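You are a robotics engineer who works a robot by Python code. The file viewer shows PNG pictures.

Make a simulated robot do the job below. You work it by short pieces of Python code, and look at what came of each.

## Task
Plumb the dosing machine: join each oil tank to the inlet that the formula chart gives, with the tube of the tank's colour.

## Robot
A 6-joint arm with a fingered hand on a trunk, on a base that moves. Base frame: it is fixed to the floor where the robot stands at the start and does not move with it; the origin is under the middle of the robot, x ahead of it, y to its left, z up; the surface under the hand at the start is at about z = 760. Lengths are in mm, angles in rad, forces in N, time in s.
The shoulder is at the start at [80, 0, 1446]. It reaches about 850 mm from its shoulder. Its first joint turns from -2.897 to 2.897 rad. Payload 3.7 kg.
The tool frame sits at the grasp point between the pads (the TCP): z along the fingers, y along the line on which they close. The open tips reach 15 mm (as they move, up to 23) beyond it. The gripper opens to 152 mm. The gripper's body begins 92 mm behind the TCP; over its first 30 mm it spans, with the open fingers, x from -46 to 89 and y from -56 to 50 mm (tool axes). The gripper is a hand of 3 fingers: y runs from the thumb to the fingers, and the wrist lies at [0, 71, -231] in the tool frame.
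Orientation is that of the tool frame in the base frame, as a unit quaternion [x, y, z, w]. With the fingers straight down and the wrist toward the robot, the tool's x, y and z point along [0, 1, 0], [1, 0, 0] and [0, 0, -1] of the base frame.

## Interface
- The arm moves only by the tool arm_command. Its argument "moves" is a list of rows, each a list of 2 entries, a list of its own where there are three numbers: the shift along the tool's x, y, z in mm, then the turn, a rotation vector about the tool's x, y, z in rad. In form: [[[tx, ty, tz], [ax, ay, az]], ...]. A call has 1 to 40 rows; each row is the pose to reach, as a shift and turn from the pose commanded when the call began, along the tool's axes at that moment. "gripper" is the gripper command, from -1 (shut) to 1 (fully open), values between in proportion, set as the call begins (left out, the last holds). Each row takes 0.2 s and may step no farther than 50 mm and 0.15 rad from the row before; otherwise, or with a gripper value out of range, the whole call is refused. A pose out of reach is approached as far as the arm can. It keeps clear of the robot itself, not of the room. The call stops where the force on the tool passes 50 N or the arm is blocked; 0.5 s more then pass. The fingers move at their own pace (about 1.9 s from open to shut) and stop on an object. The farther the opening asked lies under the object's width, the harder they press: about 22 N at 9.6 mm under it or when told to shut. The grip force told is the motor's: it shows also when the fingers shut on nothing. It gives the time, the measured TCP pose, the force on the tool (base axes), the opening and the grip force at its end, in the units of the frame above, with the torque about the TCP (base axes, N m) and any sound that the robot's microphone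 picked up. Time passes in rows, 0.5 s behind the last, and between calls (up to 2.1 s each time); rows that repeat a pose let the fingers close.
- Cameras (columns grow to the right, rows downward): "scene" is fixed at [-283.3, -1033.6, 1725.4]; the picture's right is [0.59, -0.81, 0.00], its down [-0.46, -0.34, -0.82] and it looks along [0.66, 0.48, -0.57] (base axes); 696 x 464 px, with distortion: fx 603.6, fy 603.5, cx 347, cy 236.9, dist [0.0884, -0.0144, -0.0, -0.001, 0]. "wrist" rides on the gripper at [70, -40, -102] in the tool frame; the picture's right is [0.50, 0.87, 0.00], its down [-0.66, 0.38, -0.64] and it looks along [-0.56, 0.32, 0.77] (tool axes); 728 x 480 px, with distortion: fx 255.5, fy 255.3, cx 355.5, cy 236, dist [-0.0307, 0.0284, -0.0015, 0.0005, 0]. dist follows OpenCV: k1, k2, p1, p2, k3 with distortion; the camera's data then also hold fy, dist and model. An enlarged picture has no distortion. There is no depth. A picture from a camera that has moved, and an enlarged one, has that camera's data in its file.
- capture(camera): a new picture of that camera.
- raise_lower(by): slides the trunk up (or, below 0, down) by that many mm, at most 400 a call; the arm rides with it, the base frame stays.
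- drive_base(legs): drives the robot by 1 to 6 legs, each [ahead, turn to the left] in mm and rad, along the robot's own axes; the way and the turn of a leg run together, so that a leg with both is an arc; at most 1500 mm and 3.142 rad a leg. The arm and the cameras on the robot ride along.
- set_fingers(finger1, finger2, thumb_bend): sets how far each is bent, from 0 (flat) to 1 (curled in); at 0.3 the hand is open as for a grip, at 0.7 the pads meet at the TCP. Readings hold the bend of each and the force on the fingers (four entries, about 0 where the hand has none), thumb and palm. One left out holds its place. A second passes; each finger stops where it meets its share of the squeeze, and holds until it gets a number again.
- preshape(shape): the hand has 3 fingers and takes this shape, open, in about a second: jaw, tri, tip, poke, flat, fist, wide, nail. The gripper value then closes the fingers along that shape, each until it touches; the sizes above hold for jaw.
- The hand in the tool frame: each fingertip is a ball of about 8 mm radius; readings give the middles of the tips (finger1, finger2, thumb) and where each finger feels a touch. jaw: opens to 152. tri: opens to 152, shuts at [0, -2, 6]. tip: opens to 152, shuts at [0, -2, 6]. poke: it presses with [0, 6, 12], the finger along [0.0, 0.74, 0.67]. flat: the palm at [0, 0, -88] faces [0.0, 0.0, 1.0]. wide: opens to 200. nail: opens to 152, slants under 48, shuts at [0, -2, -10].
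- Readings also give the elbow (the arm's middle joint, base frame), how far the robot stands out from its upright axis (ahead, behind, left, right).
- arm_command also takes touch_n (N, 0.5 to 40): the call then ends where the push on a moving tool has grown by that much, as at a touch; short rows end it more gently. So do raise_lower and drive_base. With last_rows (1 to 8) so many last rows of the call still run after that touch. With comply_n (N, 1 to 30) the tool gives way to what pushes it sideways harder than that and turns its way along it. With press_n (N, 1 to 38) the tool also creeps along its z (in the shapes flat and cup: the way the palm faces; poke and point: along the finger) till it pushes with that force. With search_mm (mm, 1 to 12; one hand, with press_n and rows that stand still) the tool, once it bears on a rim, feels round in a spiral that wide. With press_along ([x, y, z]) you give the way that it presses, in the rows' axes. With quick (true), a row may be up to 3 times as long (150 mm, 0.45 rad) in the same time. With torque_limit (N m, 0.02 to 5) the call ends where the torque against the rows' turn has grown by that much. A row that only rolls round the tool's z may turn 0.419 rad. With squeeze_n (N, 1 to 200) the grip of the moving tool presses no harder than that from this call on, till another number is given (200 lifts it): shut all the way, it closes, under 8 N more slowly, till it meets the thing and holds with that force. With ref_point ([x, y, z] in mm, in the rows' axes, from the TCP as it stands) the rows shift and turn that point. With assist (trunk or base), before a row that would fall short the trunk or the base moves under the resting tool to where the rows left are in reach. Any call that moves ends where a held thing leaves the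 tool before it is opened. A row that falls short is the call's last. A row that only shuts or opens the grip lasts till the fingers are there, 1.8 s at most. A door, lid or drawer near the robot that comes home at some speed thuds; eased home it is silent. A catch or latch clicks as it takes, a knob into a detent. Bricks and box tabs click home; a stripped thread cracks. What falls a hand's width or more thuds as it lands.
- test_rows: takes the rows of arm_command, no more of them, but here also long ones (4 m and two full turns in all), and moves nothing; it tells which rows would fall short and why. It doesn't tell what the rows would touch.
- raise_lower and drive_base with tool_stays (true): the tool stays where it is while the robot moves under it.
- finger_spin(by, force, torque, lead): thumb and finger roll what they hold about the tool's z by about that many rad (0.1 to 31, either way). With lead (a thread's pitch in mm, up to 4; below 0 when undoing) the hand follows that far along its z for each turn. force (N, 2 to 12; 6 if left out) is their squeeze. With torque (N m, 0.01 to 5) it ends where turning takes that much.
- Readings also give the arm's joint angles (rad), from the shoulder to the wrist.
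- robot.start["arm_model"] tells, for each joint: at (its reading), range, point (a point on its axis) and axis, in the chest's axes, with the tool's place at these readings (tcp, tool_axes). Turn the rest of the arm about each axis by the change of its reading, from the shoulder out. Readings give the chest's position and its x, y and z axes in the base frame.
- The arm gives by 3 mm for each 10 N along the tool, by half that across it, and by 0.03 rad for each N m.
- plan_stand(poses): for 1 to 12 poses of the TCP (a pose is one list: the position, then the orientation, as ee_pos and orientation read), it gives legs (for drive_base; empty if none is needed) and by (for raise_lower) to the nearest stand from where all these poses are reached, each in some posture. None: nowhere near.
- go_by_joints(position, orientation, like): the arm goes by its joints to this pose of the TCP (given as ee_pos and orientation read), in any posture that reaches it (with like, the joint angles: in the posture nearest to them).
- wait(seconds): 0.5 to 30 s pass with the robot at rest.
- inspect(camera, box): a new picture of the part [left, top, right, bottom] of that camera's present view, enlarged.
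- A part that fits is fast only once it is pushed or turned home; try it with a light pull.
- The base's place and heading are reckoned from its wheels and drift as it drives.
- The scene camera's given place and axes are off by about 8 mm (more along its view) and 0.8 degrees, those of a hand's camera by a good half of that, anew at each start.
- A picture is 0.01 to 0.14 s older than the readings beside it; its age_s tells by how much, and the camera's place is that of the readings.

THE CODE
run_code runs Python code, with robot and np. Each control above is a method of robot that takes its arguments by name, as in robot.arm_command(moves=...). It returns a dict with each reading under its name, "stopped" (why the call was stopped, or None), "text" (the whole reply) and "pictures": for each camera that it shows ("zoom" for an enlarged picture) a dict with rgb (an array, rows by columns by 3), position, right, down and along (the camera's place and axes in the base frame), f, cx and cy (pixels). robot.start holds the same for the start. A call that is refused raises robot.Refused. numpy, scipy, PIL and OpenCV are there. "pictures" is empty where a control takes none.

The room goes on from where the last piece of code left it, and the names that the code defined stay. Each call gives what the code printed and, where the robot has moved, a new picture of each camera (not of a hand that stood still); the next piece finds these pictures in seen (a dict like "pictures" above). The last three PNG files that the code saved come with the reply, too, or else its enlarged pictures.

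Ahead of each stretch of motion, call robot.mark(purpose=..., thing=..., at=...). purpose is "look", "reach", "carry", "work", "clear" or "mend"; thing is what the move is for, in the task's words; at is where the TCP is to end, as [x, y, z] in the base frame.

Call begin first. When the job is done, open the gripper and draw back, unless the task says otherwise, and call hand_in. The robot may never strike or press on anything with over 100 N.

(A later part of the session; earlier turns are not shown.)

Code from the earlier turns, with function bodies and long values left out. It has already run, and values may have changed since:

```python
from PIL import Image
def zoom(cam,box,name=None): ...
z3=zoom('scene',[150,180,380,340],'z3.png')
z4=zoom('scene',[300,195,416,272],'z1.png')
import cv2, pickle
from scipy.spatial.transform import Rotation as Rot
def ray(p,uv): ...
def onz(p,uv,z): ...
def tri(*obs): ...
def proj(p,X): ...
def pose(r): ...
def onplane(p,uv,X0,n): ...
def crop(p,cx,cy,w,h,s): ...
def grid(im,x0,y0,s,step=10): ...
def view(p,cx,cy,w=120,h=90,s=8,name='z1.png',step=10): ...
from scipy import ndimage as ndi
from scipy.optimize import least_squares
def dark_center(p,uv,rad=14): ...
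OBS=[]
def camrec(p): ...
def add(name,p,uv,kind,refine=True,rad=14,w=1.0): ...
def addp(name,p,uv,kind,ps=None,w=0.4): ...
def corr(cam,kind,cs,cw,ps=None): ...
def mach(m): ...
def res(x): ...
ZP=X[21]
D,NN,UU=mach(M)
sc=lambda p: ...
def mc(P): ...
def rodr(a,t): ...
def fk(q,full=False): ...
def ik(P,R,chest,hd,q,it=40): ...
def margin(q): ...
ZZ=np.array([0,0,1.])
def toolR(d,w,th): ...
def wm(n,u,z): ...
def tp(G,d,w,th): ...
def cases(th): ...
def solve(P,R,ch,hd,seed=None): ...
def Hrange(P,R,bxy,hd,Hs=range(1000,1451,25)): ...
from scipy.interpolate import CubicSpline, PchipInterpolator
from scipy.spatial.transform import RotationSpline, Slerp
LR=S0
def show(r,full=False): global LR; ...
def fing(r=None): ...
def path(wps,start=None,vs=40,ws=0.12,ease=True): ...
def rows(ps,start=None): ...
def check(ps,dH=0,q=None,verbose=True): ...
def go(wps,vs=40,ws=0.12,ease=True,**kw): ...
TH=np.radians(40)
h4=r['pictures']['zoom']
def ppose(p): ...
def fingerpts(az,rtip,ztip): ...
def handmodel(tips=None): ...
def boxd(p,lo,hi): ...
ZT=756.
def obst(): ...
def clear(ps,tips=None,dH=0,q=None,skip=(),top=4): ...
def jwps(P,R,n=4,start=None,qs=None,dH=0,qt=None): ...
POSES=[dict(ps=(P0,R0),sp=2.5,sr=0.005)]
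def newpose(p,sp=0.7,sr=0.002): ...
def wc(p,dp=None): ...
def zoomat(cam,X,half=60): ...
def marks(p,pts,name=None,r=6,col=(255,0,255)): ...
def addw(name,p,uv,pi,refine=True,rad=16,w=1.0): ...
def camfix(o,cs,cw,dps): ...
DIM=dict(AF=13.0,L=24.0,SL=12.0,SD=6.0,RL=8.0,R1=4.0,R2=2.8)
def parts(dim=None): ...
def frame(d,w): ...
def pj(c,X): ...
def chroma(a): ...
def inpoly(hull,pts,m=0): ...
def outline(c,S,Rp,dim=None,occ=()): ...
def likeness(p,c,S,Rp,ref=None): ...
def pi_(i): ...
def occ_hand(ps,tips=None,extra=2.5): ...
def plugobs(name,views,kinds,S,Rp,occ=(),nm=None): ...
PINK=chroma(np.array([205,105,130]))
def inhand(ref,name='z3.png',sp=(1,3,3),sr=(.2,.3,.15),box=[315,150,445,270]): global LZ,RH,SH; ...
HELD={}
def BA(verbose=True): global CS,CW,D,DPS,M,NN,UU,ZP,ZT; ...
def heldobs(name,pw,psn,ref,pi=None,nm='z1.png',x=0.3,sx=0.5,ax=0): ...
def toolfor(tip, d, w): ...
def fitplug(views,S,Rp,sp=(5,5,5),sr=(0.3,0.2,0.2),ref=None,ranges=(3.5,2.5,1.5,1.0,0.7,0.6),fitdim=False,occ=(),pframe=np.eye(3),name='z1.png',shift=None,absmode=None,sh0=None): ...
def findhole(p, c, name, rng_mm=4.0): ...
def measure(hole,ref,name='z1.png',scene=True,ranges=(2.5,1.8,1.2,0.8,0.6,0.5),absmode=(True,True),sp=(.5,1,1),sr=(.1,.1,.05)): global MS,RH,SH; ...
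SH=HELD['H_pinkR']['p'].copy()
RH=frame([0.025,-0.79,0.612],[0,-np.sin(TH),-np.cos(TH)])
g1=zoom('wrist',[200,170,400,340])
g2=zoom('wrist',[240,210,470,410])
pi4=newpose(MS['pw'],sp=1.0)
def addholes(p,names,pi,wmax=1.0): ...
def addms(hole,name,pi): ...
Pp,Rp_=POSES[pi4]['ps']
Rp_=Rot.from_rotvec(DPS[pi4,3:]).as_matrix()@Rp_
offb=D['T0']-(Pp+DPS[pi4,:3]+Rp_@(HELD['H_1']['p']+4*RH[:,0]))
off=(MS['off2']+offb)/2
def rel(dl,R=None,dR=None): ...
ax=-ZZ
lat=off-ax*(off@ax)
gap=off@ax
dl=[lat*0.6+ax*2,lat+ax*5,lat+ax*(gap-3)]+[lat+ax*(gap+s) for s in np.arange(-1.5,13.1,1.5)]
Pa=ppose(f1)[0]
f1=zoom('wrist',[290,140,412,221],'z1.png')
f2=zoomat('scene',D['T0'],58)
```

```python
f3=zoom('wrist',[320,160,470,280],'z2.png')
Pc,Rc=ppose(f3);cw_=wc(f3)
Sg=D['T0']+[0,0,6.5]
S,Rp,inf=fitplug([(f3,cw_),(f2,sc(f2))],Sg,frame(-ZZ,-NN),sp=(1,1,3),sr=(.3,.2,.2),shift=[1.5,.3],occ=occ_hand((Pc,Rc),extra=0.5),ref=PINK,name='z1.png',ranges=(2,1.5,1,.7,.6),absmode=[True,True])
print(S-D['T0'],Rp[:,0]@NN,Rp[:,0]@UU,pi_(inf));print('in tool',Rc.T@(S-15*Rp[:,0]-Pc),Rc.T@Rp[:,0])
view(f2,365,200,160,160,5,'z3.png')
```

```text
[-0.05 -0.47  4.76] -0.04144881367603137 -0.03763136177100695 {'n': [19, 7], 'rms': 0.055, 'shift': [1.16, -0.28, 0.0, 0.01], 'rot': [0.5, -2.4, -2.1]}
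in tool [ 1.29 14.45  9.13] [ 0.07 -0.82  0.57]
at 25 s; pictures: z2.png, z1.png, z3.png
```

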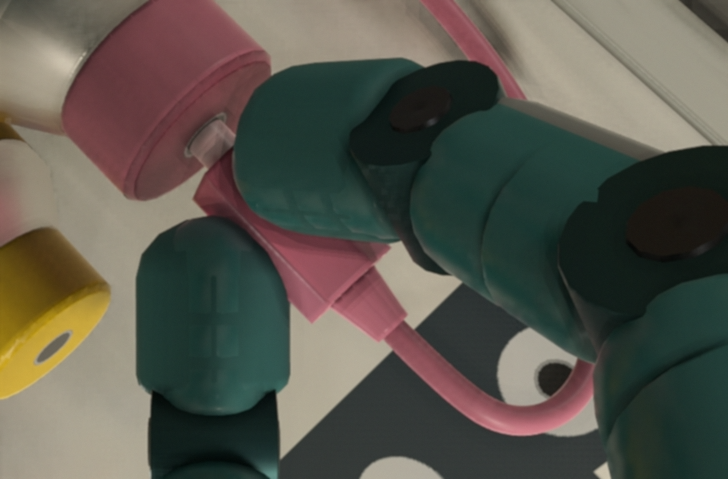

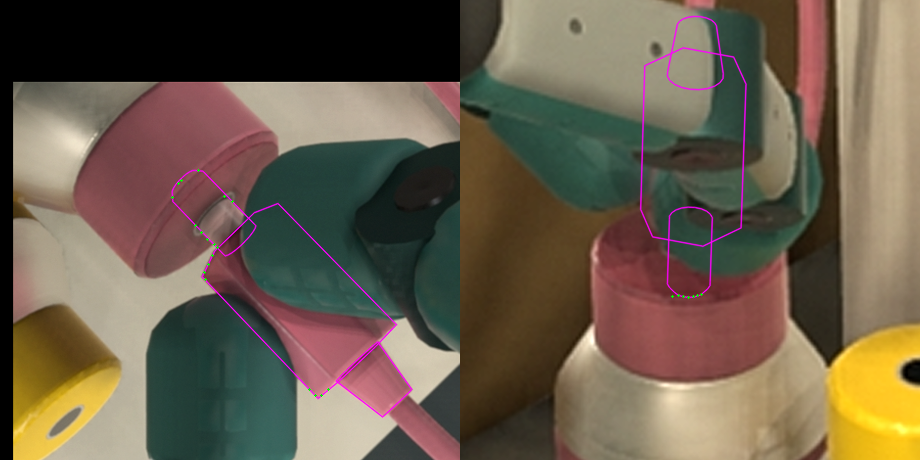

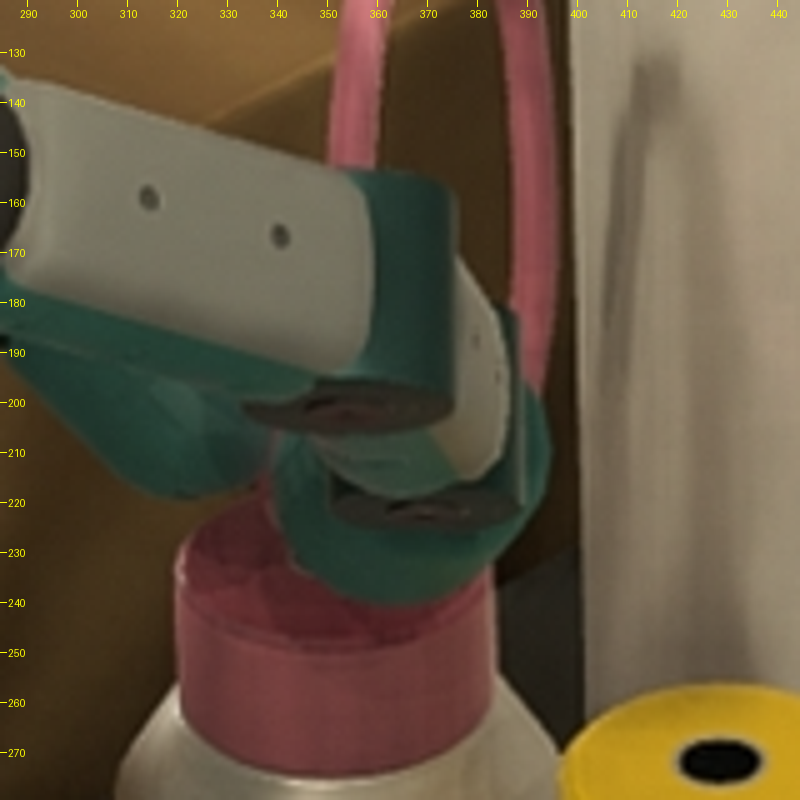

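```python
robot.mark(purpose='work',thing='pink tube into the rose tank',at=(Pc+[0,0,24]).tolist())
show(robot.arm_command(moves=rel([np.array([0,0,4.])],R=Rc)))
show(robot.set_fingers(finger1=0.625,finger2=0.625));fing()
f3=zoom('wrist',[320,160,470,280],'z2.png');f2=zoomat('scene',D['T0'],58)
Pc,Rc=ppose(f3);cw_=wc(f3)
S,Rp,inf=fitplug([(f3,cw_)],D['T0']+[0,0,5],frame(-ZZ,-NN),sp=(.3,.3,3),sr=(.3,.2,.2),shift=[1.5],occ=occ_hand((Pc,Rc),extra=0.5)+[(D['T0']-[0,0,7.5],8)],ref=PINK,name='z1.png',ranges=(2,1.5,1,.7,.6),absmode=[True,True])
print(S-D['T0'],Rp[:,0]@NN,Rp[:,0]@UU,pi_(inf));print('in tool',Rc.T@(S-15*Rp[:,0]-Pc),Rc.T@Rp[:,0])
```

```text
t 25.9 stop None pos [747.1, -177.6, 886.2] F [-2.2, -0.2, 3.5] T [0.02, -0.03, 0.01] H 1370.2 q [0.365, 0.396, 0.0, 1.356, 0.019, -1.531, -0.232]
  > touch: [[5.0, 7.8, 9.2], [-5.3, 8.2, 10.5], -]
t 26.9 stop None pos [747.3, -178.8, 885.9] F [-1.0, -1.2, 0.0] T [-0.01, 0.01, 0.02] H 1370.3 q [0.365, 0.398, 0.0, 1.351, 0.017, -1.529, -0.23]
  bend [0.62, 0.62, 0.45] ff [0.0, 0.1, 0.1, 0.0, 0.0, 0.1] tips [[20.8, 11.7, 6.3], [-20.9, 12.8, 5.5], [-0.3, -56.6, 6.0]] w 56.4 gf 0.1
[ 0.04 -0.08  4.68] -0.06988225596101821 -0.031735377031143965 {'n': [47], 'rms': 0.066, 'shift': [0.4, -0.76], 'rot': [9.5, -4.2, -1.5]}
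in tool [ 1.36 13.2   8.14] [ 0.07 -0.83  0.55]
at 27 s; pictures: scene, wrist, z2.png, z1.png
```

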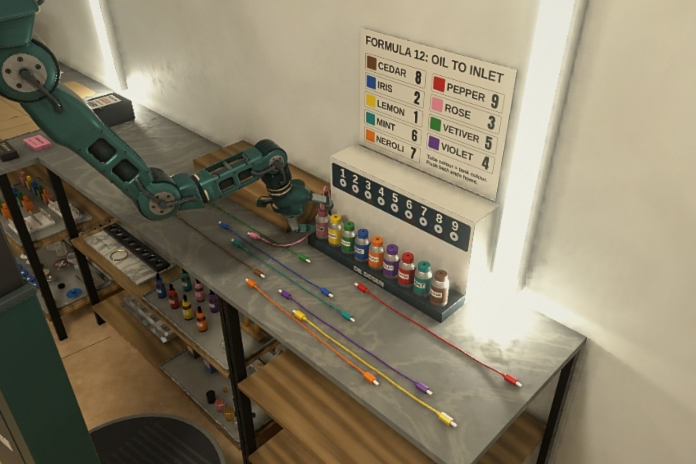

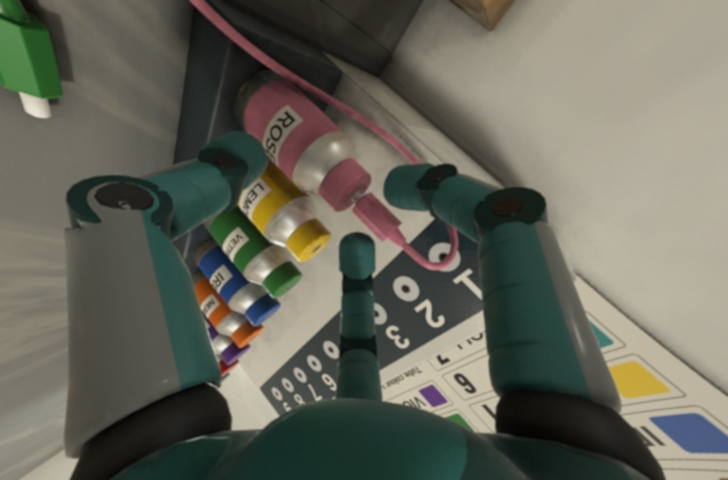

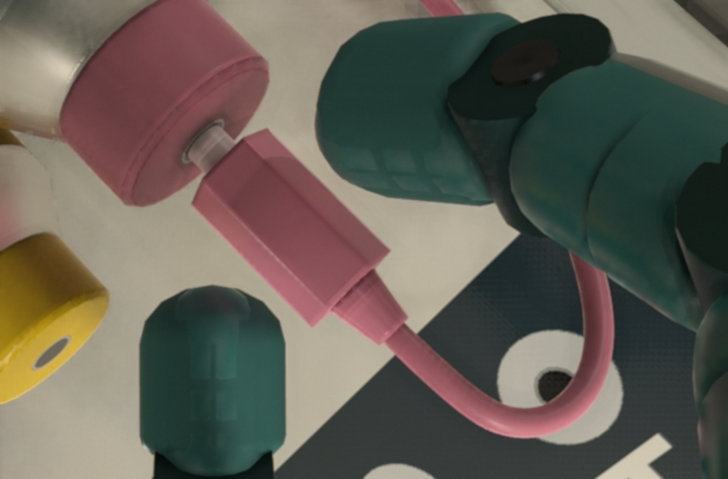

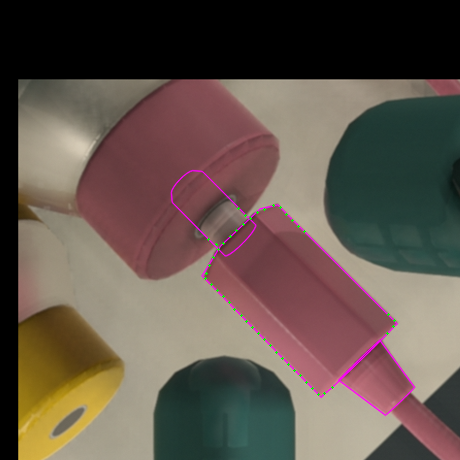

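```python
BP=np.array([0,5.3,6.5])
sh=cw_['right']*inf['shift'][0]+cw_['down']*inf['shift'][1]
tgt=S-32.5*(0.5*Rp[:,0]-0.5*ZZ);dl=tgt-(Pc+sh+Rc@BP);print(dl)
show(robot.arm_command(moves=rel([dl*[0.3,0.3,0.6],dl],R=Rc)))
show(robot.set_fingers(finger1=0.8,finger2=0.8));fing()
f3=zoom('wrist',[320,160,470,280],'z2.png');f2=zoomat('scene',D['T0']+[0,0,20],58);Image.fromarray(f2['rgb']).save('z1.png')
```

```text
[ 5.83  0.02 22.99]
t 27.7 stop None pos [752.2, -176.3, 908.2] F [0.9, 0.1, 0.1] T [0.0, 0.02, 0.0] H 1370.3 q [0.36, 0.419, 0.0, 1.405, 0.017, -1.606, -0.225]
t 28.7 stop None pos [752.1, -176.5, 908.5] F [-0.4, -1.0, 1.5] T [-0.02, -0.03, -0.02] H 1370.3 q [0.36, 0.419, 0.0, 1.405, 0.017, -1.604, -0.225]
  bend [0.72, 0.73, 0.45] ff [0.0, 0.0, 0.1, 0.0, 0.0, 0.0] tips [[6.2, 3.4, -0.2], [-6.2, 3.2, -0.1], [-0.3, -56.6, 6.0]] w 45.1 gf 0.1
at 29 s; pictures: scene, wrist, z2.png, z1.png
```

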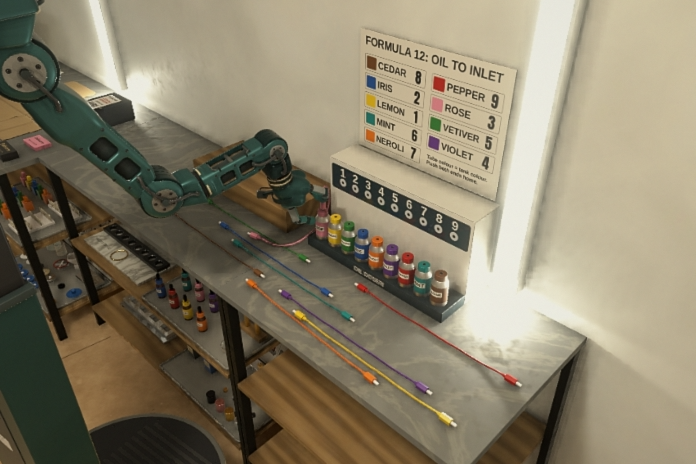

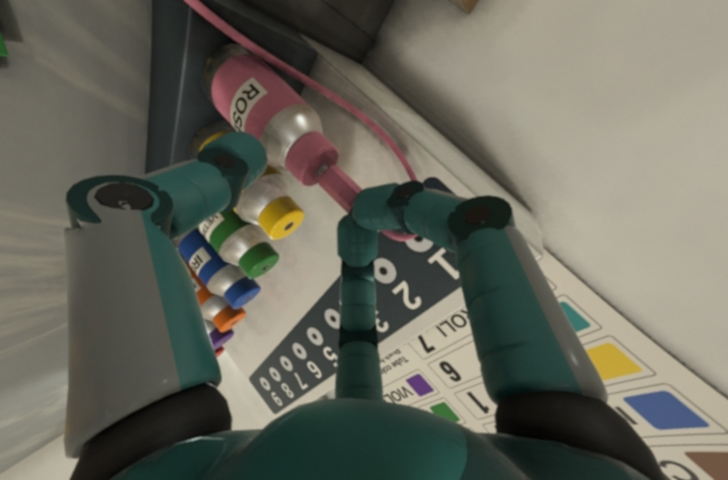

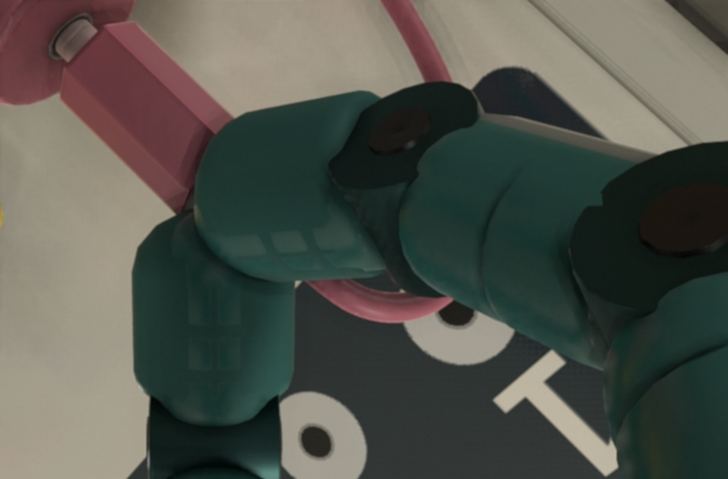

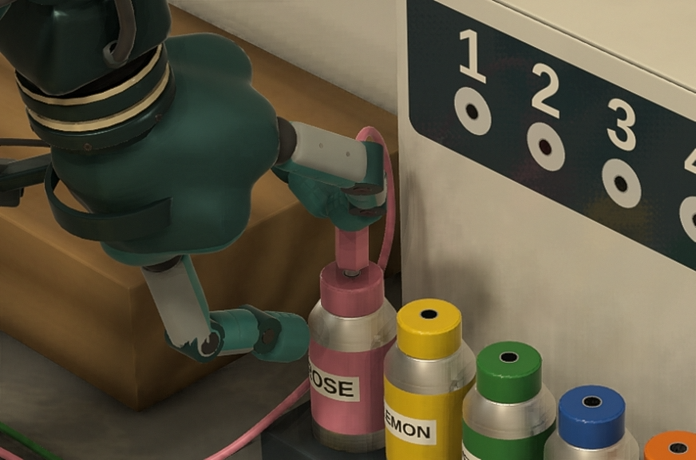

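```python
show(robot.wait(seconds=0.6));fing()
f3=zoom('wrist',[300,140,470,280],'z2.png');f2=zoomat('scene',D['T0']+[0,0,20],58);view(f2,355,230,160,160,5,'z1.png')
```

```text
t 29.3 stop None pos [752.1, -176.4, 908.5] F [0.1, -0.4, 0.6] T [-0.01, 0.01, -0.02] H 1370.3 q [0.36, 0.417, 0.0, 1.405, 0.017, -1.604, -0.225]
  bend [0.72, 0.73, 0.45] ff [0.0, 0.0, 0.1, 0.0, 0.0, 0.0] tips [[6.2, 3.4, -0.2], [-6.2, 3.2, -0.1], [-0.3, -56.6, 6.0]] w 45.1 gf 0.1
at 29 s; pictures: scene, wrist, z2.png, z1.png
```

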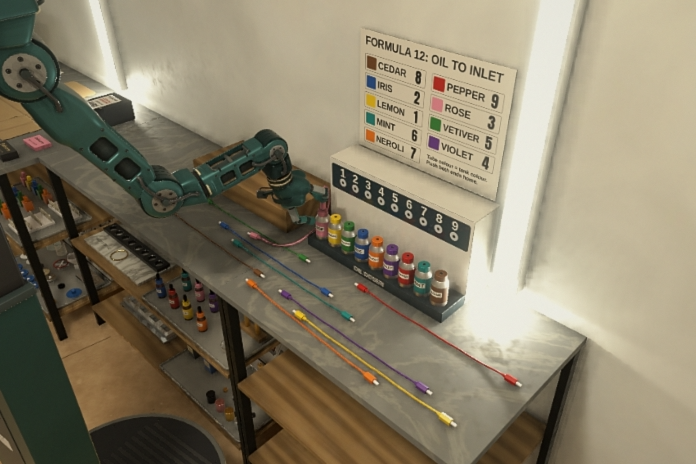

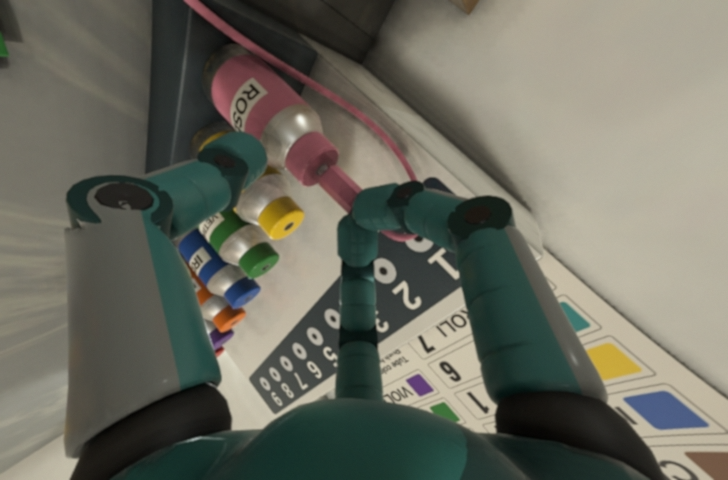

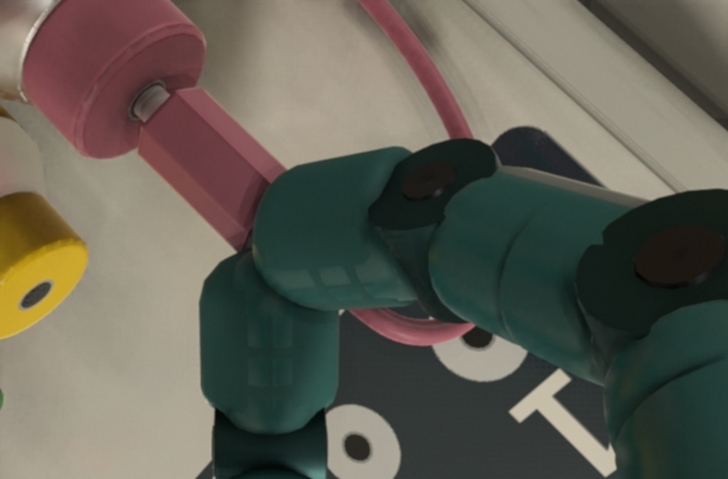

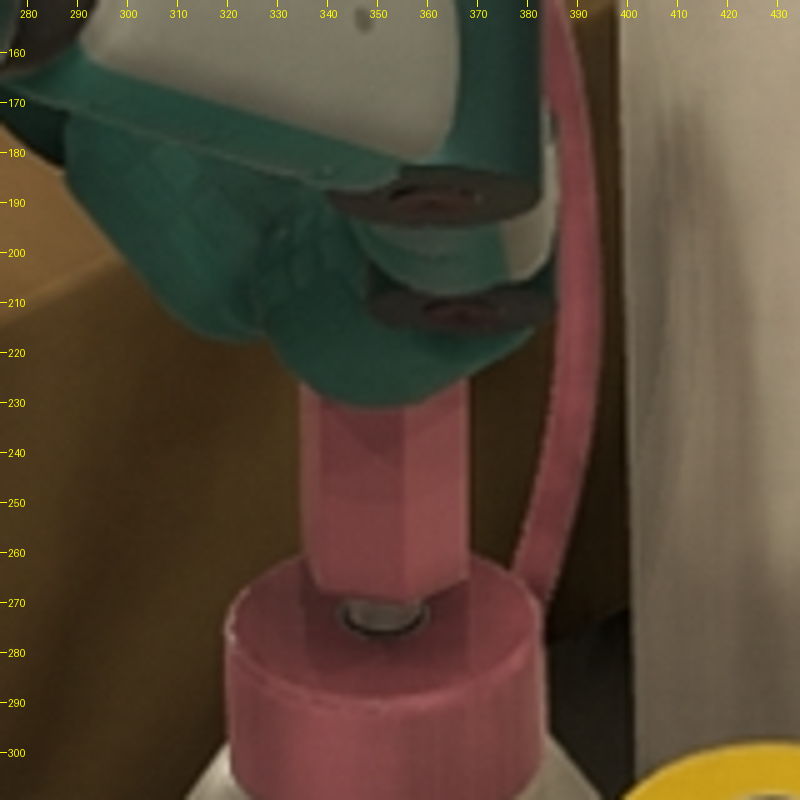

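```python
Pa,Ra=ppose(f3)
show(robot.arm_command(moves=rel([-ZZ*s for s in np.arange(2,22.1,2)],R=Ra),touch_n=18),True)
f3=zoom('wrist',[300,140,470,280],'z2.png');f2=zoomat('scene',D['T0']+[0,0,20],58);view(f2,355,230,160,160,5,'z1.png');print(ppose(f3)[0]-Pa)
```

```text
t 32.0 stop stopped in row 11: the force on the tool changed by as much as was asked; the commanded pose now lies on the row's line, as far along as the tool got pos [753.1, -177.6, 903.0] F [-1.4, 0.6, 4.3] T [0.04, -0.04, -0.01] H 1370.3 q [0.361, 0.412, 0.0, 1.382, 0.017, -1.564, -0.227]
clock: 32.0
ee_pos: [753.1, -177.6, 903.0]
orientation: [0.668, 0.594, 0.282, 0.348]
wrist_force: [-1.4, 0.6, 4.3]
torque: [0.04, -0.04, -0.01]
width: 45.8
gripper_force: 0.0
shape: fingers
bend: [0.73, 0.73, 0.45]
finger forces: [0.0, 0.0, 0.0, 0.1, 0.0, 0.0]
fingertips: [[6.3, 3.9, -0.9], [-4.0, 3.3, -1.3], [-0.3, -56.6, 6.0]]
joint angles: [0.361, 0.412, 0.0, 1.382, 0.017, -1.564, -0.227]
elbow: [364.7, -60.4, 1074.7]
joints allow a turn about the tool's z of: [3.316, -2.618]
trunk travel left (down, up): [-732.0, 108.0]
robot x, y, heading: [133.1, -0.1, -0.003]
stands out: [641.0, 268.0, 304.0, 304.0]
chest position: [128.5, 0.8, 1370.3]
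chest axes: [[1.0, 0.0001, 0.0015], [-0.0001, 1.0, -0.0003], [-0.0015, 0.0003, 1.0]]
heard: snap
stopped in row 11: the force on the tool changed by as much as was asked; the commanded pose now lies on the row's line, as far along as the tool got
[ 0.11 -0.84 -6.72]
at 32 s; pictures: scene, wrist, z2.png, z1.png
```

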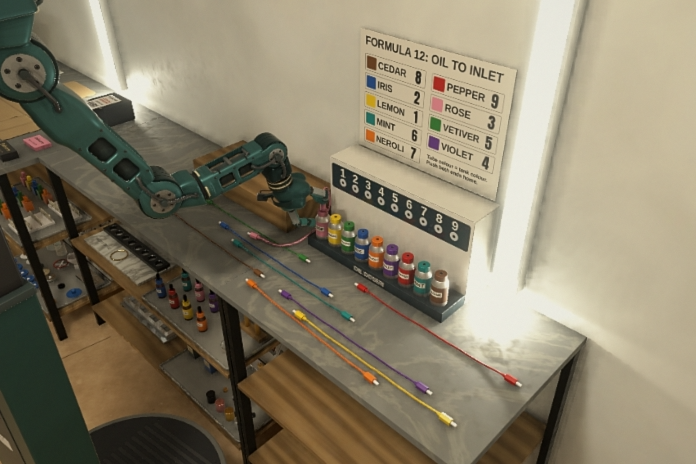

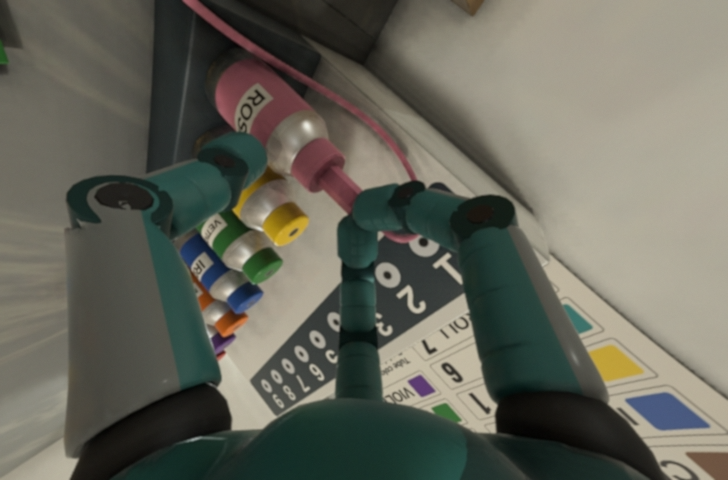

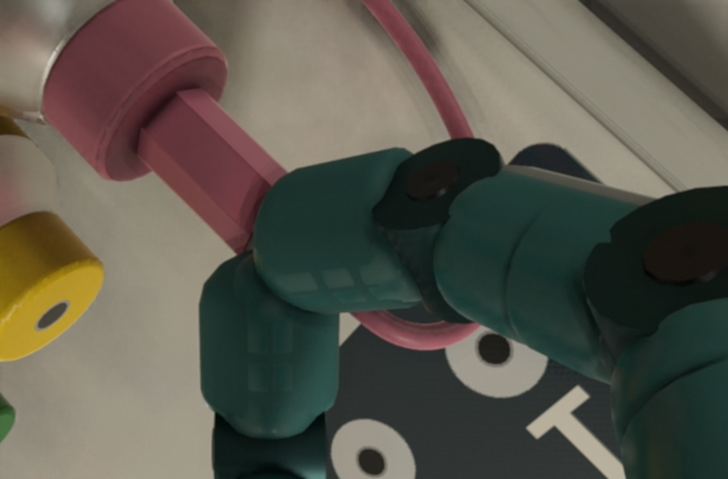

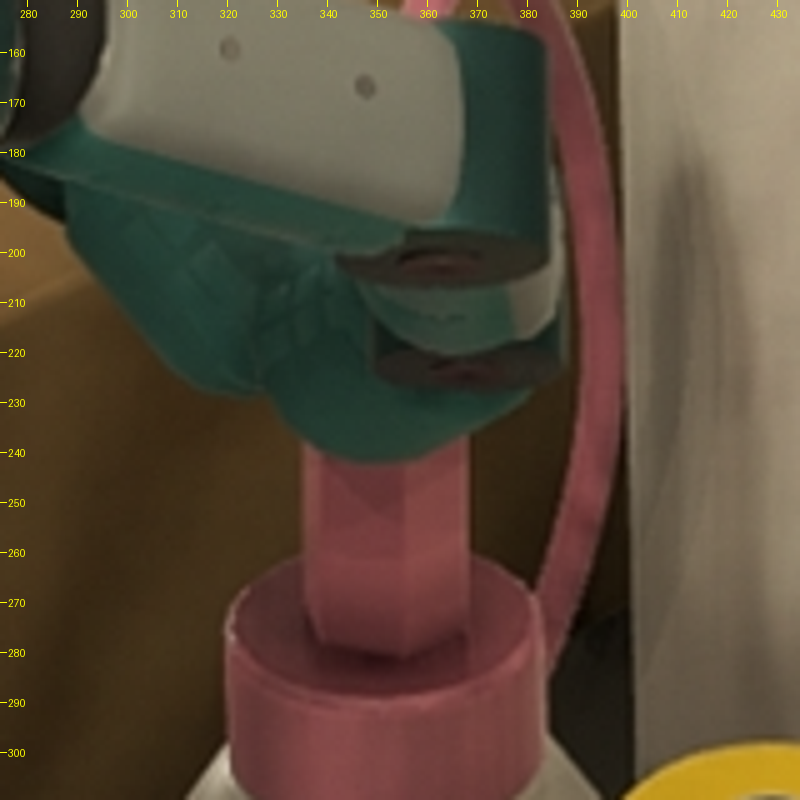

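```python
Pa,Ra=ppose(f3)
show(robot.arm_command(moves=rel([ZZ*s for s in (3,6,8,10,10,10)],R=Ra)),True)
f3=zoom('wrist',[300,140,470,280],'z2.png');f2=zoomat('scene',D['T0']+[0,0,20],58);view(f2,355,230,160,160,5,'z1.png');print(ppose(f3)[0]-Pa)
```

```text
t 33.3 stop None pos [754.1, -177.5, 910.3] F [-0.8, -0.2, -0.8] T [-0.02, 0.01, 0.02] H 1370.0 q [0.358, 0.422, 0.0, 1.403, 0.014, -1.606, -0.225]
clock: 33.3
ee_pos: [754.1, -177.5, 910.3]
orientation: [0.67, 0.596, 0.279, 0.343]
wrist_force: [-0.8, -0.2, -0.8]
mean force: [-0.67, -0.2, -0.88]
torque: [-0.02, 0.01, 0.02]
width: 45.5
gripper_force: 0.0
shape: fingers
bend: [0.73, 0.73, 0.45]
finger forces: [0.1, 0.0, 0.1, 0.0, 0.0, 0.1]
fingertips: [[6.3, 3.9, -0.9], [-4.0, 3.3, -1.3], [-0.3, -56.6, 6.0]]
joint angles: [0.358, 0.422, 0.0, 1.403, 0.014, -1.606, -0.225]
elbow: [371.8, -59.4, 1074.3]
joints allow a turn about the tool's z of: [3.316, -2.618]
trunk travel left (down, up): [-732.0, 108.0]
robot x, y, heading: [133.0, -0.1, -0.003]
stands out: [642.0, 268.0, 304.0, 304.0]
chest position: [130.3, 0.5, 1370.0]
chest axes: [[1.0, 0.0001, -0.0001], [-0.0001, 1.0, 0.0002], [0.0001, -0.0002, 1.0]]
[1.04 1.13 6.78]
at 33 s; pictures: scene, wrist, z2.png, z1.png
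```

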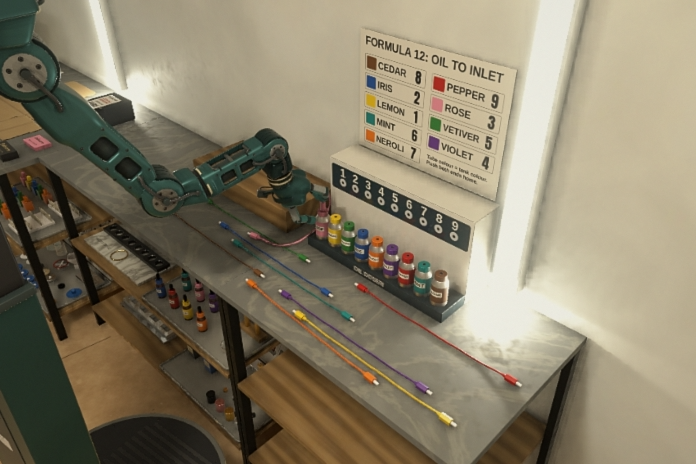

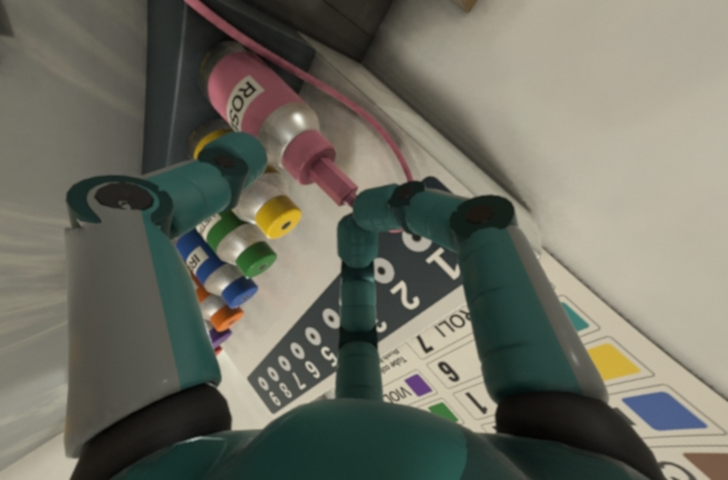

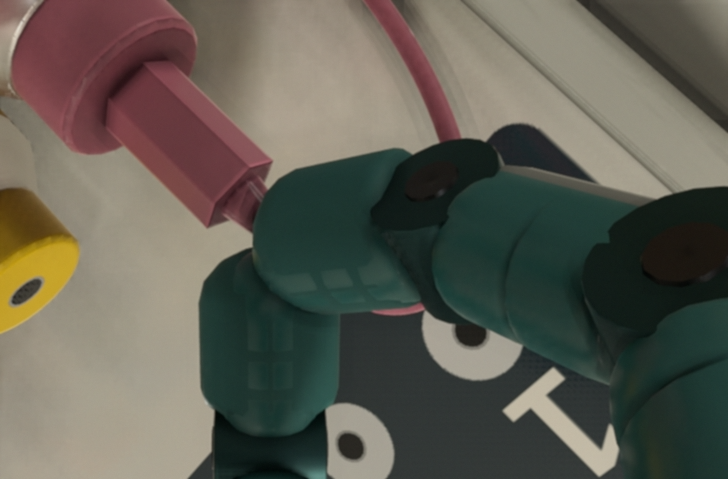

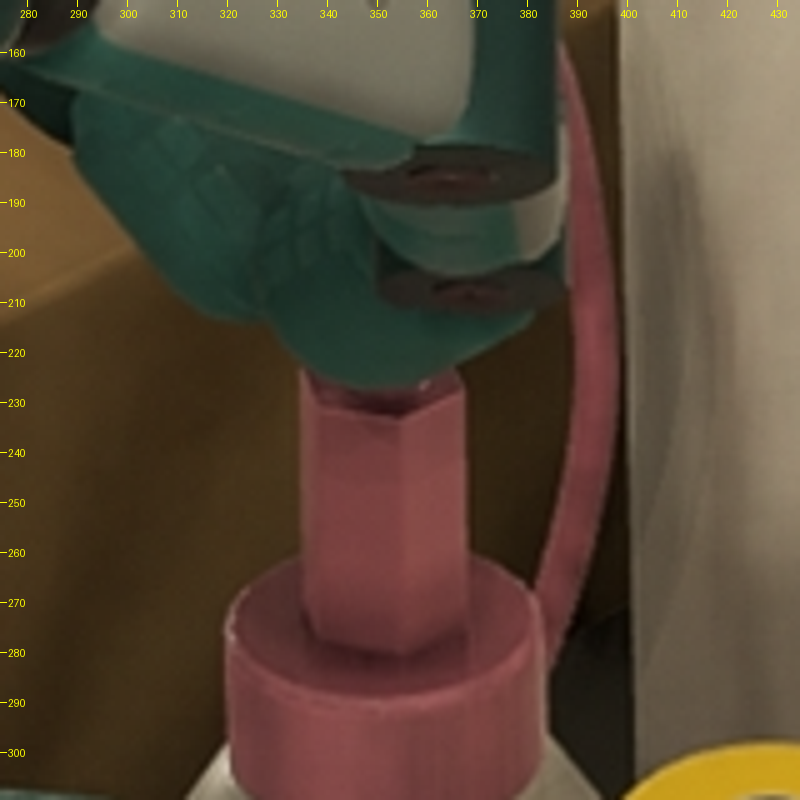

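```python
REF={'pink':PINK,'green':chroma(np.array([45,105,40])),'blue':chroma(np.array([42,72,120])),'teal':chroma(np.array([42,125,110])),'violet':chroma(np.array([100,55,125])),'yellow':chroma(np.array([200,165,30])),'orange':chroma(np.array([205,105,30])),'red':chroma(np.array([165,30,28])),'brown':chroma(np.array([110,70,40]))}
def locate(col,tipuv_or_tip,d,p=None,name='z1.png',sr=(.3,.01,.3)):
    T=np.array(tipuv_or_tip,float)
    if len(T)==2: T=onz(sc(p or seen['scene']),T,ZP)
    pz=zoomat('scene',T-18*np.array(d),58)
    S,Rp,inf=fitplug([(pz,sc(pz))],T-12*np.array(d),frame(d,ZZ),sp=(5,5,.05),sr=sr,ref=REF[col],name=name,ranges=(5,3.5,2.5,1.5,1,.7,.6))
    print(col,'S',S,'m',mc(S),'dir n,u',round(Rp[:,0]@NN,3),round(Rp[:,0]@UU,3),pi_(inf));return S,Rp,pz
Sg,Rg_,pz=locate('green',np.r_[onz(sc(z3),(473,235),ZP)],UU)
o1=zoom('scene',[190,170,350,290],'z2.png')
print('block front bottom',mc(onz(sc(z3),(410,150),ZT)),'top',mc(onplane(sc(z3),(406,92),onz(sc(z3),(410,150),ZT),NN)),'far',mc(onz(sc(h4),(8,232),ZT)))
print('plinth',mc(onz(sc(z4),(49,293),ZT)),mc(onplane(sc(z4),(48,240),onz(sc(z4),(49,293),ZT),NN)))
```

```text
green S [ 674.12 -190.5   766.72] m [ -85.95 -169.56  766.72] dir n,u 0.021 1.0 {'n': [80], 'rms': 0.067, 'shift': [-0.0, -0.0], 'rot': [-6.0, -0.1, 1.2]}
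block front bottom [ -30.11 -309.91  760.22] top [ -30.11 -309.26  827.94] far [ -33.7  -752.45  760.22]
plinth [ -29.19 -226.11  760.22] [ -29.19 -224.83  790.48]
at 33 s; pictures: z1.png, z2.png
```

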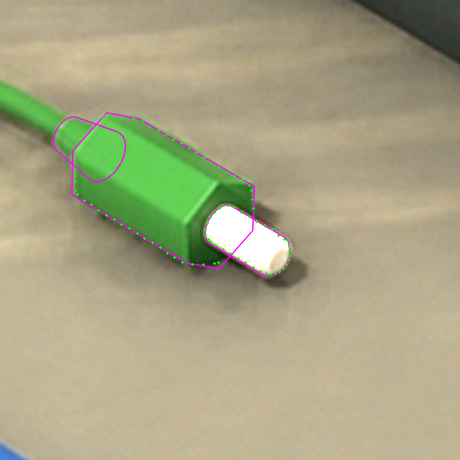

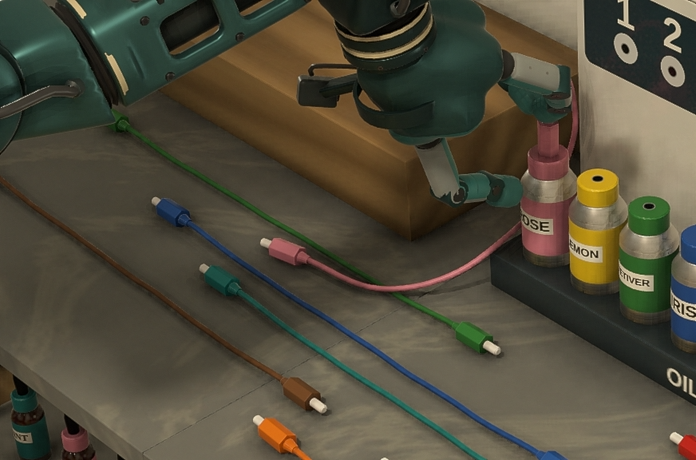

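```python
def obst():
    B={'bench':([-315,-1500,ZT-25],[200,490,ZT]),'mach':([60,-226,ZT],[160,226,D['I0'][2]+60]),'chart':([156,-226,ZT],[200,226,1400]),'plinth':([-30,-227,ZT],[60,227,ZT+30]),'block':([-32,-760,ZT],[160,-308,ZT+68]),'wall':([175,-1500,0],[300,1500,3000]),'tanks':([-20,-214,ZT],[20,214,D['T0'][2]-20]),'caps':([-14,-208,ZT],[14,208,D['T0'][2]])}
    for k in DONE:
        m=mc(D[k])
        B['plug'+k]=(m+[-7.5,-7.5,0],m+[7.5,7.5,32]) if k[0]=='T' else (m+[-32,-7.5,-7.5],m+[0,7.5,7.5])
    return {k:(np.array(a,float),np.array(b,float)) for k,(a,b) in B.items()}
DONE=['T0']
def sync():
    # settled pose from the wrist camera's data (mean with the last reading if they agree)
    p=robot.capture(camera='wrist')['pictures']['wrist'];P,R=ppose(p)
    LR['ee_pos']=P.tolist();LR['orientation']=Rot.from_matrix(R).as_quat().tolist();return P,R
def grasp_pose(S,d,th=None,back=15.0):
    d=np.array(d)*[1,1,0];d/=np.linalg.norm(d);R=toolR(d,ZZ,th or TH)
    return S-back*d-R@np.array([0.3,9.6,9.6]),R
def bestH(poses,Hs,j4min=0.5,mmin=0.12):
    bxy=np.array(LR['chest position'][:2]);hd=LR['robot x, y, heading'][2]
    for H in Hs:
        qs=[solve(P,R,np.r_[bxy,H],hd) for P,R in poses]
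        if all(q is not None and q[3]>j4min and margin(q)>mmin for q in qs): return H,qs[0]
    return None,None
Pg,Rg=grasp_pose(Sg,Rg_[:,0]);H,qg=bestH([(Pg-[0,0,4],Rg)],range(1370,990,-10));print(Pg,H,qg)
dH=H-LR['chest position'][2]
P,R=sync();Pp=Pg+[0,0,32-dH]
sl=Slerp([0,1],Rot.from_matrix([R,Rg]))
W=[(P-40*NN+[0,0,12],sl(0.08).as_matrix()),(Pp-10*NN-[0,0,8],sl(0.7).as_matrix()),(Pp,Rg)]
ps=path(W);ok,q=check(ps);clear(ps[1:]);clear([(Pg+[0,0,32],Rg),(Pg,Rg)],dH=dH,q=q,top=8)
```

```text
[ 676.05 -176.81  780.24] 1250 [-0.05  0.71  0.    0.58 -1.36 -1.68 -1.26]
rows 19 ok True margin 0.01 maxstep 0.12 min|j6| 1.69 elbow z 1065 end [-0.05  0.64  0.    0.86 -1.38 -1.72 -1.47]
  clear [('f16', 'plugT0', np.float64(37.0), 0), ('f26', 'plugT0', np.float64(37.3), 0), ('f25', 'plugT0', np.float64(39.2), 0), ('f15', 'plugT0', np.float64(39.9), 0)]
  clear [('f22', 'plinth', np.float64(8.6), 1), ('f15', 'bench', np.float64(9.1), 1), ('f25', 'bench', np.float64(9.9), 1), ('f14', 'bench', np.float64(10.3), 1), ('f16', 'bench', np.float64(10.3), 1), ('f24', 'bench', np.float64(11.0), 1), ('f26', 'bench', np.float64(11.4), 1), ('f23', 'plinth', np.float64(16.0), 1)]
at 33 s; pictures: none, as the robot has not moved
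```

```python
def plan(pts_,Rend,fr=None,qt=None,dH=0,vs=40,ws=0.12,n=3):
    # TCP goes through pts_; the orientation follows a joint-wise blend, fr = share of the turn done at each point
    q=np.array(LR['joint angles']);ch=np.array(LR['chest position']);hd=LR['robot x, y, heading'][2];Rz=rodr([0,0,1],hd)
    P,R=pose(LR);q,_=ik(P,R,ch,hd,q)
    if qt is None: qt=solve(pts_[-1],Rend,ch,hd)
    else: qt,_=ik(pts_[-1],Rend,ch,hd,qt)
    Ps=np.array([P]+list(pts_));L=np.r_[0,np.cumsum(np.linalg.norm(np.diff(Ps,axis=0),axis=1))]
    fr=L/L[-1] if fr is None else np.r_[0,fr]
    ang=Rot.from_matrix(Rend@R.T).magnitude()
    t=np.r_[0,np.cumsum(np.maximum(np.maximum(np.diff(L)/vs,np.diff(fr)*ang/ws),0.3))]
    fp=PchipInterpolator(t,Ps);ff=PchipInterpolator(t,fr);ts=np.linspace(0,t[-1],n*len(pts_)+4)[1:]
    W=[(fp(s),Rz@fk(q+(qt-q)*ff(s))[1]) for s in ts];W[-1]=(Ps[-1],Rend)
    return W
def run(W,minclear=3,skip0=0,vs=40,ws=0.12,**kw):
    ps=path(W,vs=vs,ws=ws);ok,q=check(ps);c=clear(ps[skip0:],top=3)
    assert ok and c>minclear and len(ps)<=40,(ok,c,len(ps))
    return show(robot.arm_command(moves=rows(ps),**kw))
W=plan([P-40*NN+[0,0,12],Pp],Rg,[0.15,1]);ps=path(W);ok,q=check(ps);clear(ps)
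robot.mark(purpose='clear',thing='pink tube at the rose tank',at=(P-40*NN+[0,0,12]).tolist())
show(robot.set_fingers(finger1=0.635,finger2=0.635))
robot.mark(purpose='reach',thing='green tube, right plug',at=Pg.tolist())
P,R=sync();W=plan([P-40*NN+[0,0,12],Pp],Rg,[0.15,1]);run(W,touch_n=None) if False else run(W)
show(robot.raise_lower(by=round(dH)));fing()
```

```text
rows 19 ok True margin 0.13 maxstep 0.10 min|j6| 1.66 elbow z 1066 end [-0.05  0.64  0.    0.86 -1.38 -1.72 -1.47]
  clear [('f16', 'plugT0', np.float64(7.5), 0), ('f26', 'plugT0', np.float64(8.1), 0), ('f25', 'plugT0', np.float64(12.9), 0), ('f15', 'plugT0', np.float64(13.1), 0)]
t 34.2 stop None pos [754.4, -177.3, 910.6] F [-0.2, 0.3, -0.7] T [-0.02, -0.01, 0.01] H 1370.0 q [0.358, 0.422, 0.0, 1.403, 0.014, -1.604, -0.225]
rows 19 ok True margin 0.13 maxstep 0.10 min|j6| 1.66 elbow z 1066 end [-0.05  0.64  0.    0.86 -1.38 -1.72 -1.47]
  clear [('f26', 'plugT0', np.float64(8.8), 0), ('f16', 'plugT0', np.float64(9.6), 0), ('f25', 'plugT0', np.float64(16.5), 0)]
t 38.3 stop None pos [675.7, -177.2, 931.5] F [-0.3, 0.5, 0.1] T [-0.03, 0.0, -0.03] H 1370.0 q [-0.047, 0.642, 0.0, 0.852, -1.377, -1.724, -1.464]
t 40.2 stop None pos [674.0, -176.4, 813.1] F [0.1, -0.2, -0.3] T [-0.01, 0.01, 0.01] H 1252.3 q [-0.045, 0.641, 0.0, 0.855, -1.377, -1.724, -1.463]
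  bend [0.63, 0.63, 0.45] ff [0.0, 0.0, 0.0, 0.1, 0.0, 0.1] tips [[19.2, 11.8, 6.4], [-17.7, 10.9, 6.3], [-0.3, -56.6, 6.0]] w 54.4 gf 0.0
at 40 s; pictures: scene, wrist
```

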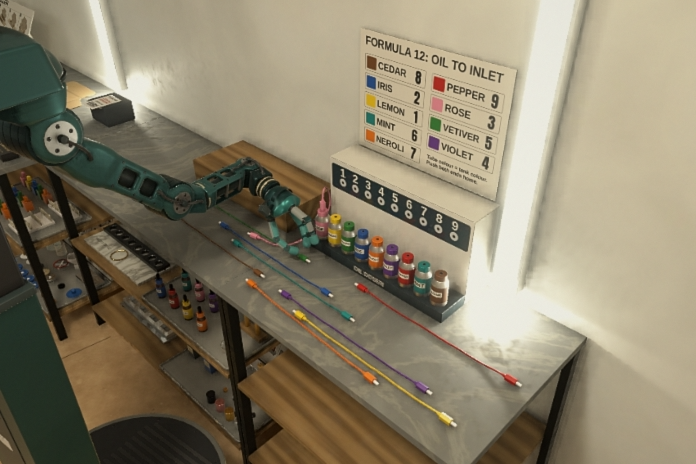

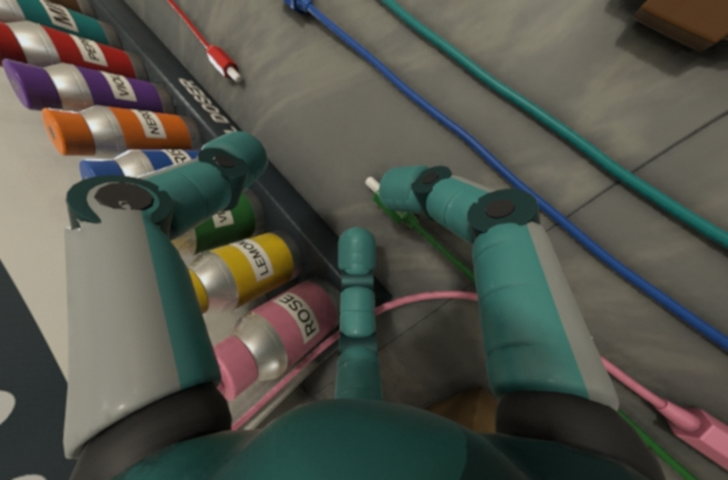

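```python
def refine(col,S,Rp,pz=None,name='z1.png'):
    c1=zoomat('wrist',S-3*Rp[:,0],61);Pc,Rc=ppose(c1)
    views=[(c1,wc(c1))]+([(pz,sc(pz))] if pz is not None else [])
    S2,R2,inf=fitplug(views,S,Rp,sp=(3,3,.3),sr=(.1,.02,.1),occ=[],ref=REF[col],name=None,shift=[0.05,2.0][:len(views)],ranges=(3.5,2.5)) if False else (S,Rp,None)
    oc=occ_hand((Pc,Rc),extra=0.5)
    S2,R2,inf=fitplug(views[:1],S,Rp,sp=(3,3,.3),sr=(.05,.01,.02 if pz is not None else .15),occ=oc,ref=REF[col],name=name)
    print('refined by',S2-S,pi_(inf));LR['ee_pos']=Pc.tolist();LR['orientation']=Rot.from_matrix(Rc).as_quat().tolist()
    return S2,R2
def descend(Pg,Rg):
    ps=path([(Pg+[0,0,12],Rg)],vs=10,ease=False)+[(Pg+[0,0,z],Rg) for z in (7,4,2,0,-1.5,-3,-4.5)]
    ok,q=check(ps);assert ok
    show(robot.arm_command(moves=rows(ps),touch_n=3));print('  z over plan %.1f'%(LR['ee_pos'][2]-Pg[2]),LR['finger forces'])
def setheld(S,Rp):
    global SH,RH
    Pc,Rc=sync();SH,RH=Rc.T@(S-Pc),Rc.T@Rp
Sg,Rg_=refine('green',Sg,Rg_,pz)
Pg,Rg=grasp_pose(Sg,Rg_[:,0]);descend(Pg,Rg)
setheld(Sg,Rg_);inhand(REF['green'],name='z2.png',sp=(2,2,2),sr=(.1,.02,.1))
```

```text
refined by [ 0.53 -1.25  0.03] {'n': [43], 'rms': 0.061, 'shift': [0.0, -0.0], 'rot': [0.8, -0.1, -0.6]}
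rows 10 ok True margin 0.29 maxstep 0.07 min|j6| 1.68 elbow z 1002 end [-0.05  0.74  0.    0.51 -1.35 -1.68 -1.22]
t 42.7 stop stopped in row 9: the force on the tool changed by as much as was asked; the commanded pose now lies on the row's line, as far along as the tool got pos [677.6, -179.1, 780.2] F [-2.1, -0.2, 1.2] T [0.01, 0.0, 0.08] H 1252.3 q [-0.042, 0.714, 0.0, 0.585, -1.356, -1.682, -1.276]
  > touch: [[15.0, 13.2, 15.9], -, -]
  z over plan -0.1 [1.0, 0.0, 0.2, 0.1, 0.1, 0.1]
inhand mid [ 0.52 10.98 10.31] tip [ 0.72 -9.96 27.35] dir [ 0.01 -0.78  0.63] pitch 39.1 yaw 0.4 {'n': [64], 'rms': 0.074, 'shift': [-0.0, -0.0], 'rot': [4.2, -0.5, -0.1]}
at 43 s; pictures: scene, wrist, z1.png, z2.png
```

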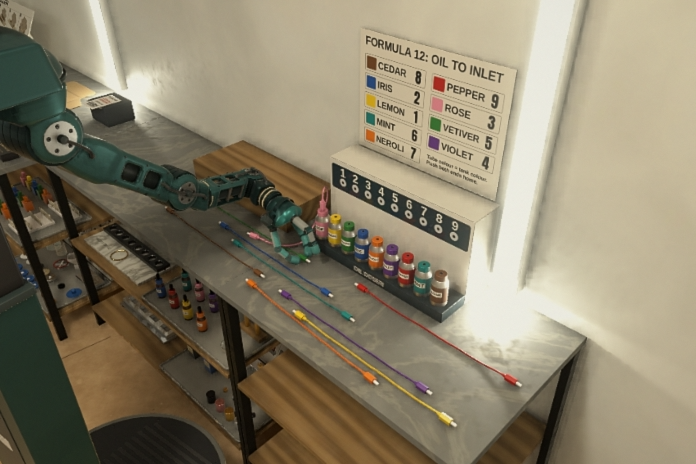

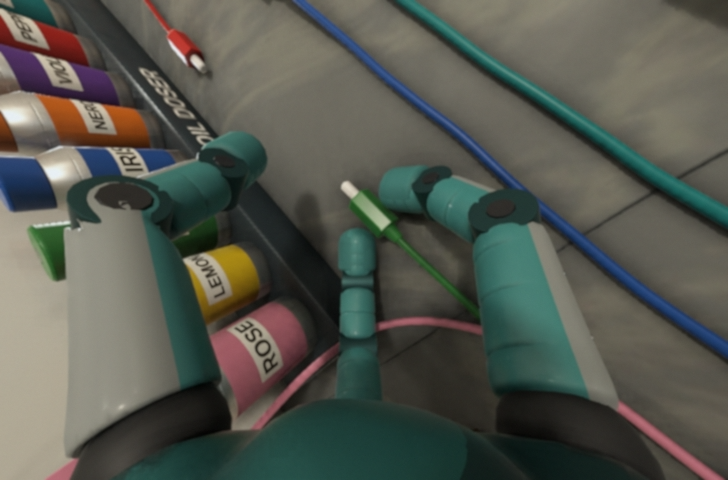

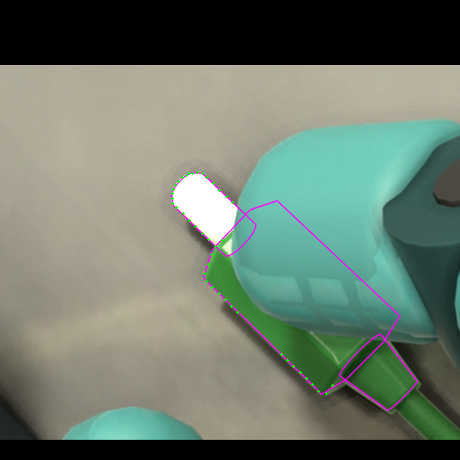

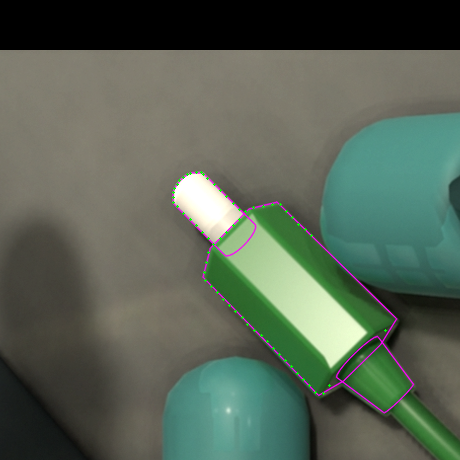

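```python
def grip_lift(col,dH,thing,at):
    show(robot.set_fingers(finger1=0.8,finger2=0.8));fing()
    assert min(LR['finger forces'][:2])>3
    robot.mark(purpose='carry',thing=thing,at=list(map(float,at)))
    show(robot.raise_lower(by=round(dH)));fing()
    return inhand(REF[col],name='z1.png',sp=(.7,2,2),sr=(.15,.1,.05))
Pt,Rt=toolfor(D['T2']+[0,0,8],-ZZ,-NN)
Ht,qt=bestH([(Pt+[0,0,25],Rt)],range(1250,1470,10),mmin=0.22);print(Ht,qt)
grip_lift('green',Ht-LR['chest position'][2],'green tube to the vetiver tank',Pt)
o1=zoom('scene',[190,170,380,300],'z2.png')
```

```text
1340 [ 0.57  0.55  0.    1.39  0.07 -1.77 -0.41]
t 43.9 stop None pos [678.0, -179.1, 779.9] F [-0.9, 0.0, -0.5] T [0.01, -0.01, 0.02] H 1252.3 q [-0.044, 0.716, 0.0, 0.578, -1.356, -1.682, -1.272]
  > touch: [[11.0, 10.5, 8.0], [-1.6, 6.9, 9.7], -]
  bend [0.64, 0.71, 0.45] ff [7.6, 7.9, 0.0, 0.0, 0.1, 0.0] tips [[16.0, 8.7, 5.6], [-7.1, 3.4, 1.5], [-0.3, -56.6, 6.0]] w 52.7 gf 7.9
t 45.6 stop None pos [676.0, -178.0, 870.0] F [-0.6, -0.1, 0.1] T [0.01, -0.03, 0.0] H 1339.7 q [-0.044, 0.712, 0.0, 0.586, -1.356, -1.684, -1.276]
  > touch: [[11.4, 10.1, 8.4], [-2.1, 6.8, 9.2], -]
  bend [0.65, 0.71, 0.45] ff [7.6, 7.8, 0.0, 0.0, 0.0, 0.0] tips [[16.0, 8.7, 5.6], [-7.1, 3.4, 1.5], [-0.3, -56.6, 6.0]] w 52.6 gf 7.5
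inhand mid [ 0.52 11.62 15.78] tip [  4.78 -10.9   30.05] dir [ 0.16 -0.83  0.53] pitch 32.4 yaw 9.1 {'n': [46], 'rms': 0.123, 'shift': [-0.0, 0.0], 'rot': [-0.1, -6.6, -8.8]}
at 47 s; pictures: scene, wrist, z1.png, z2.png
```

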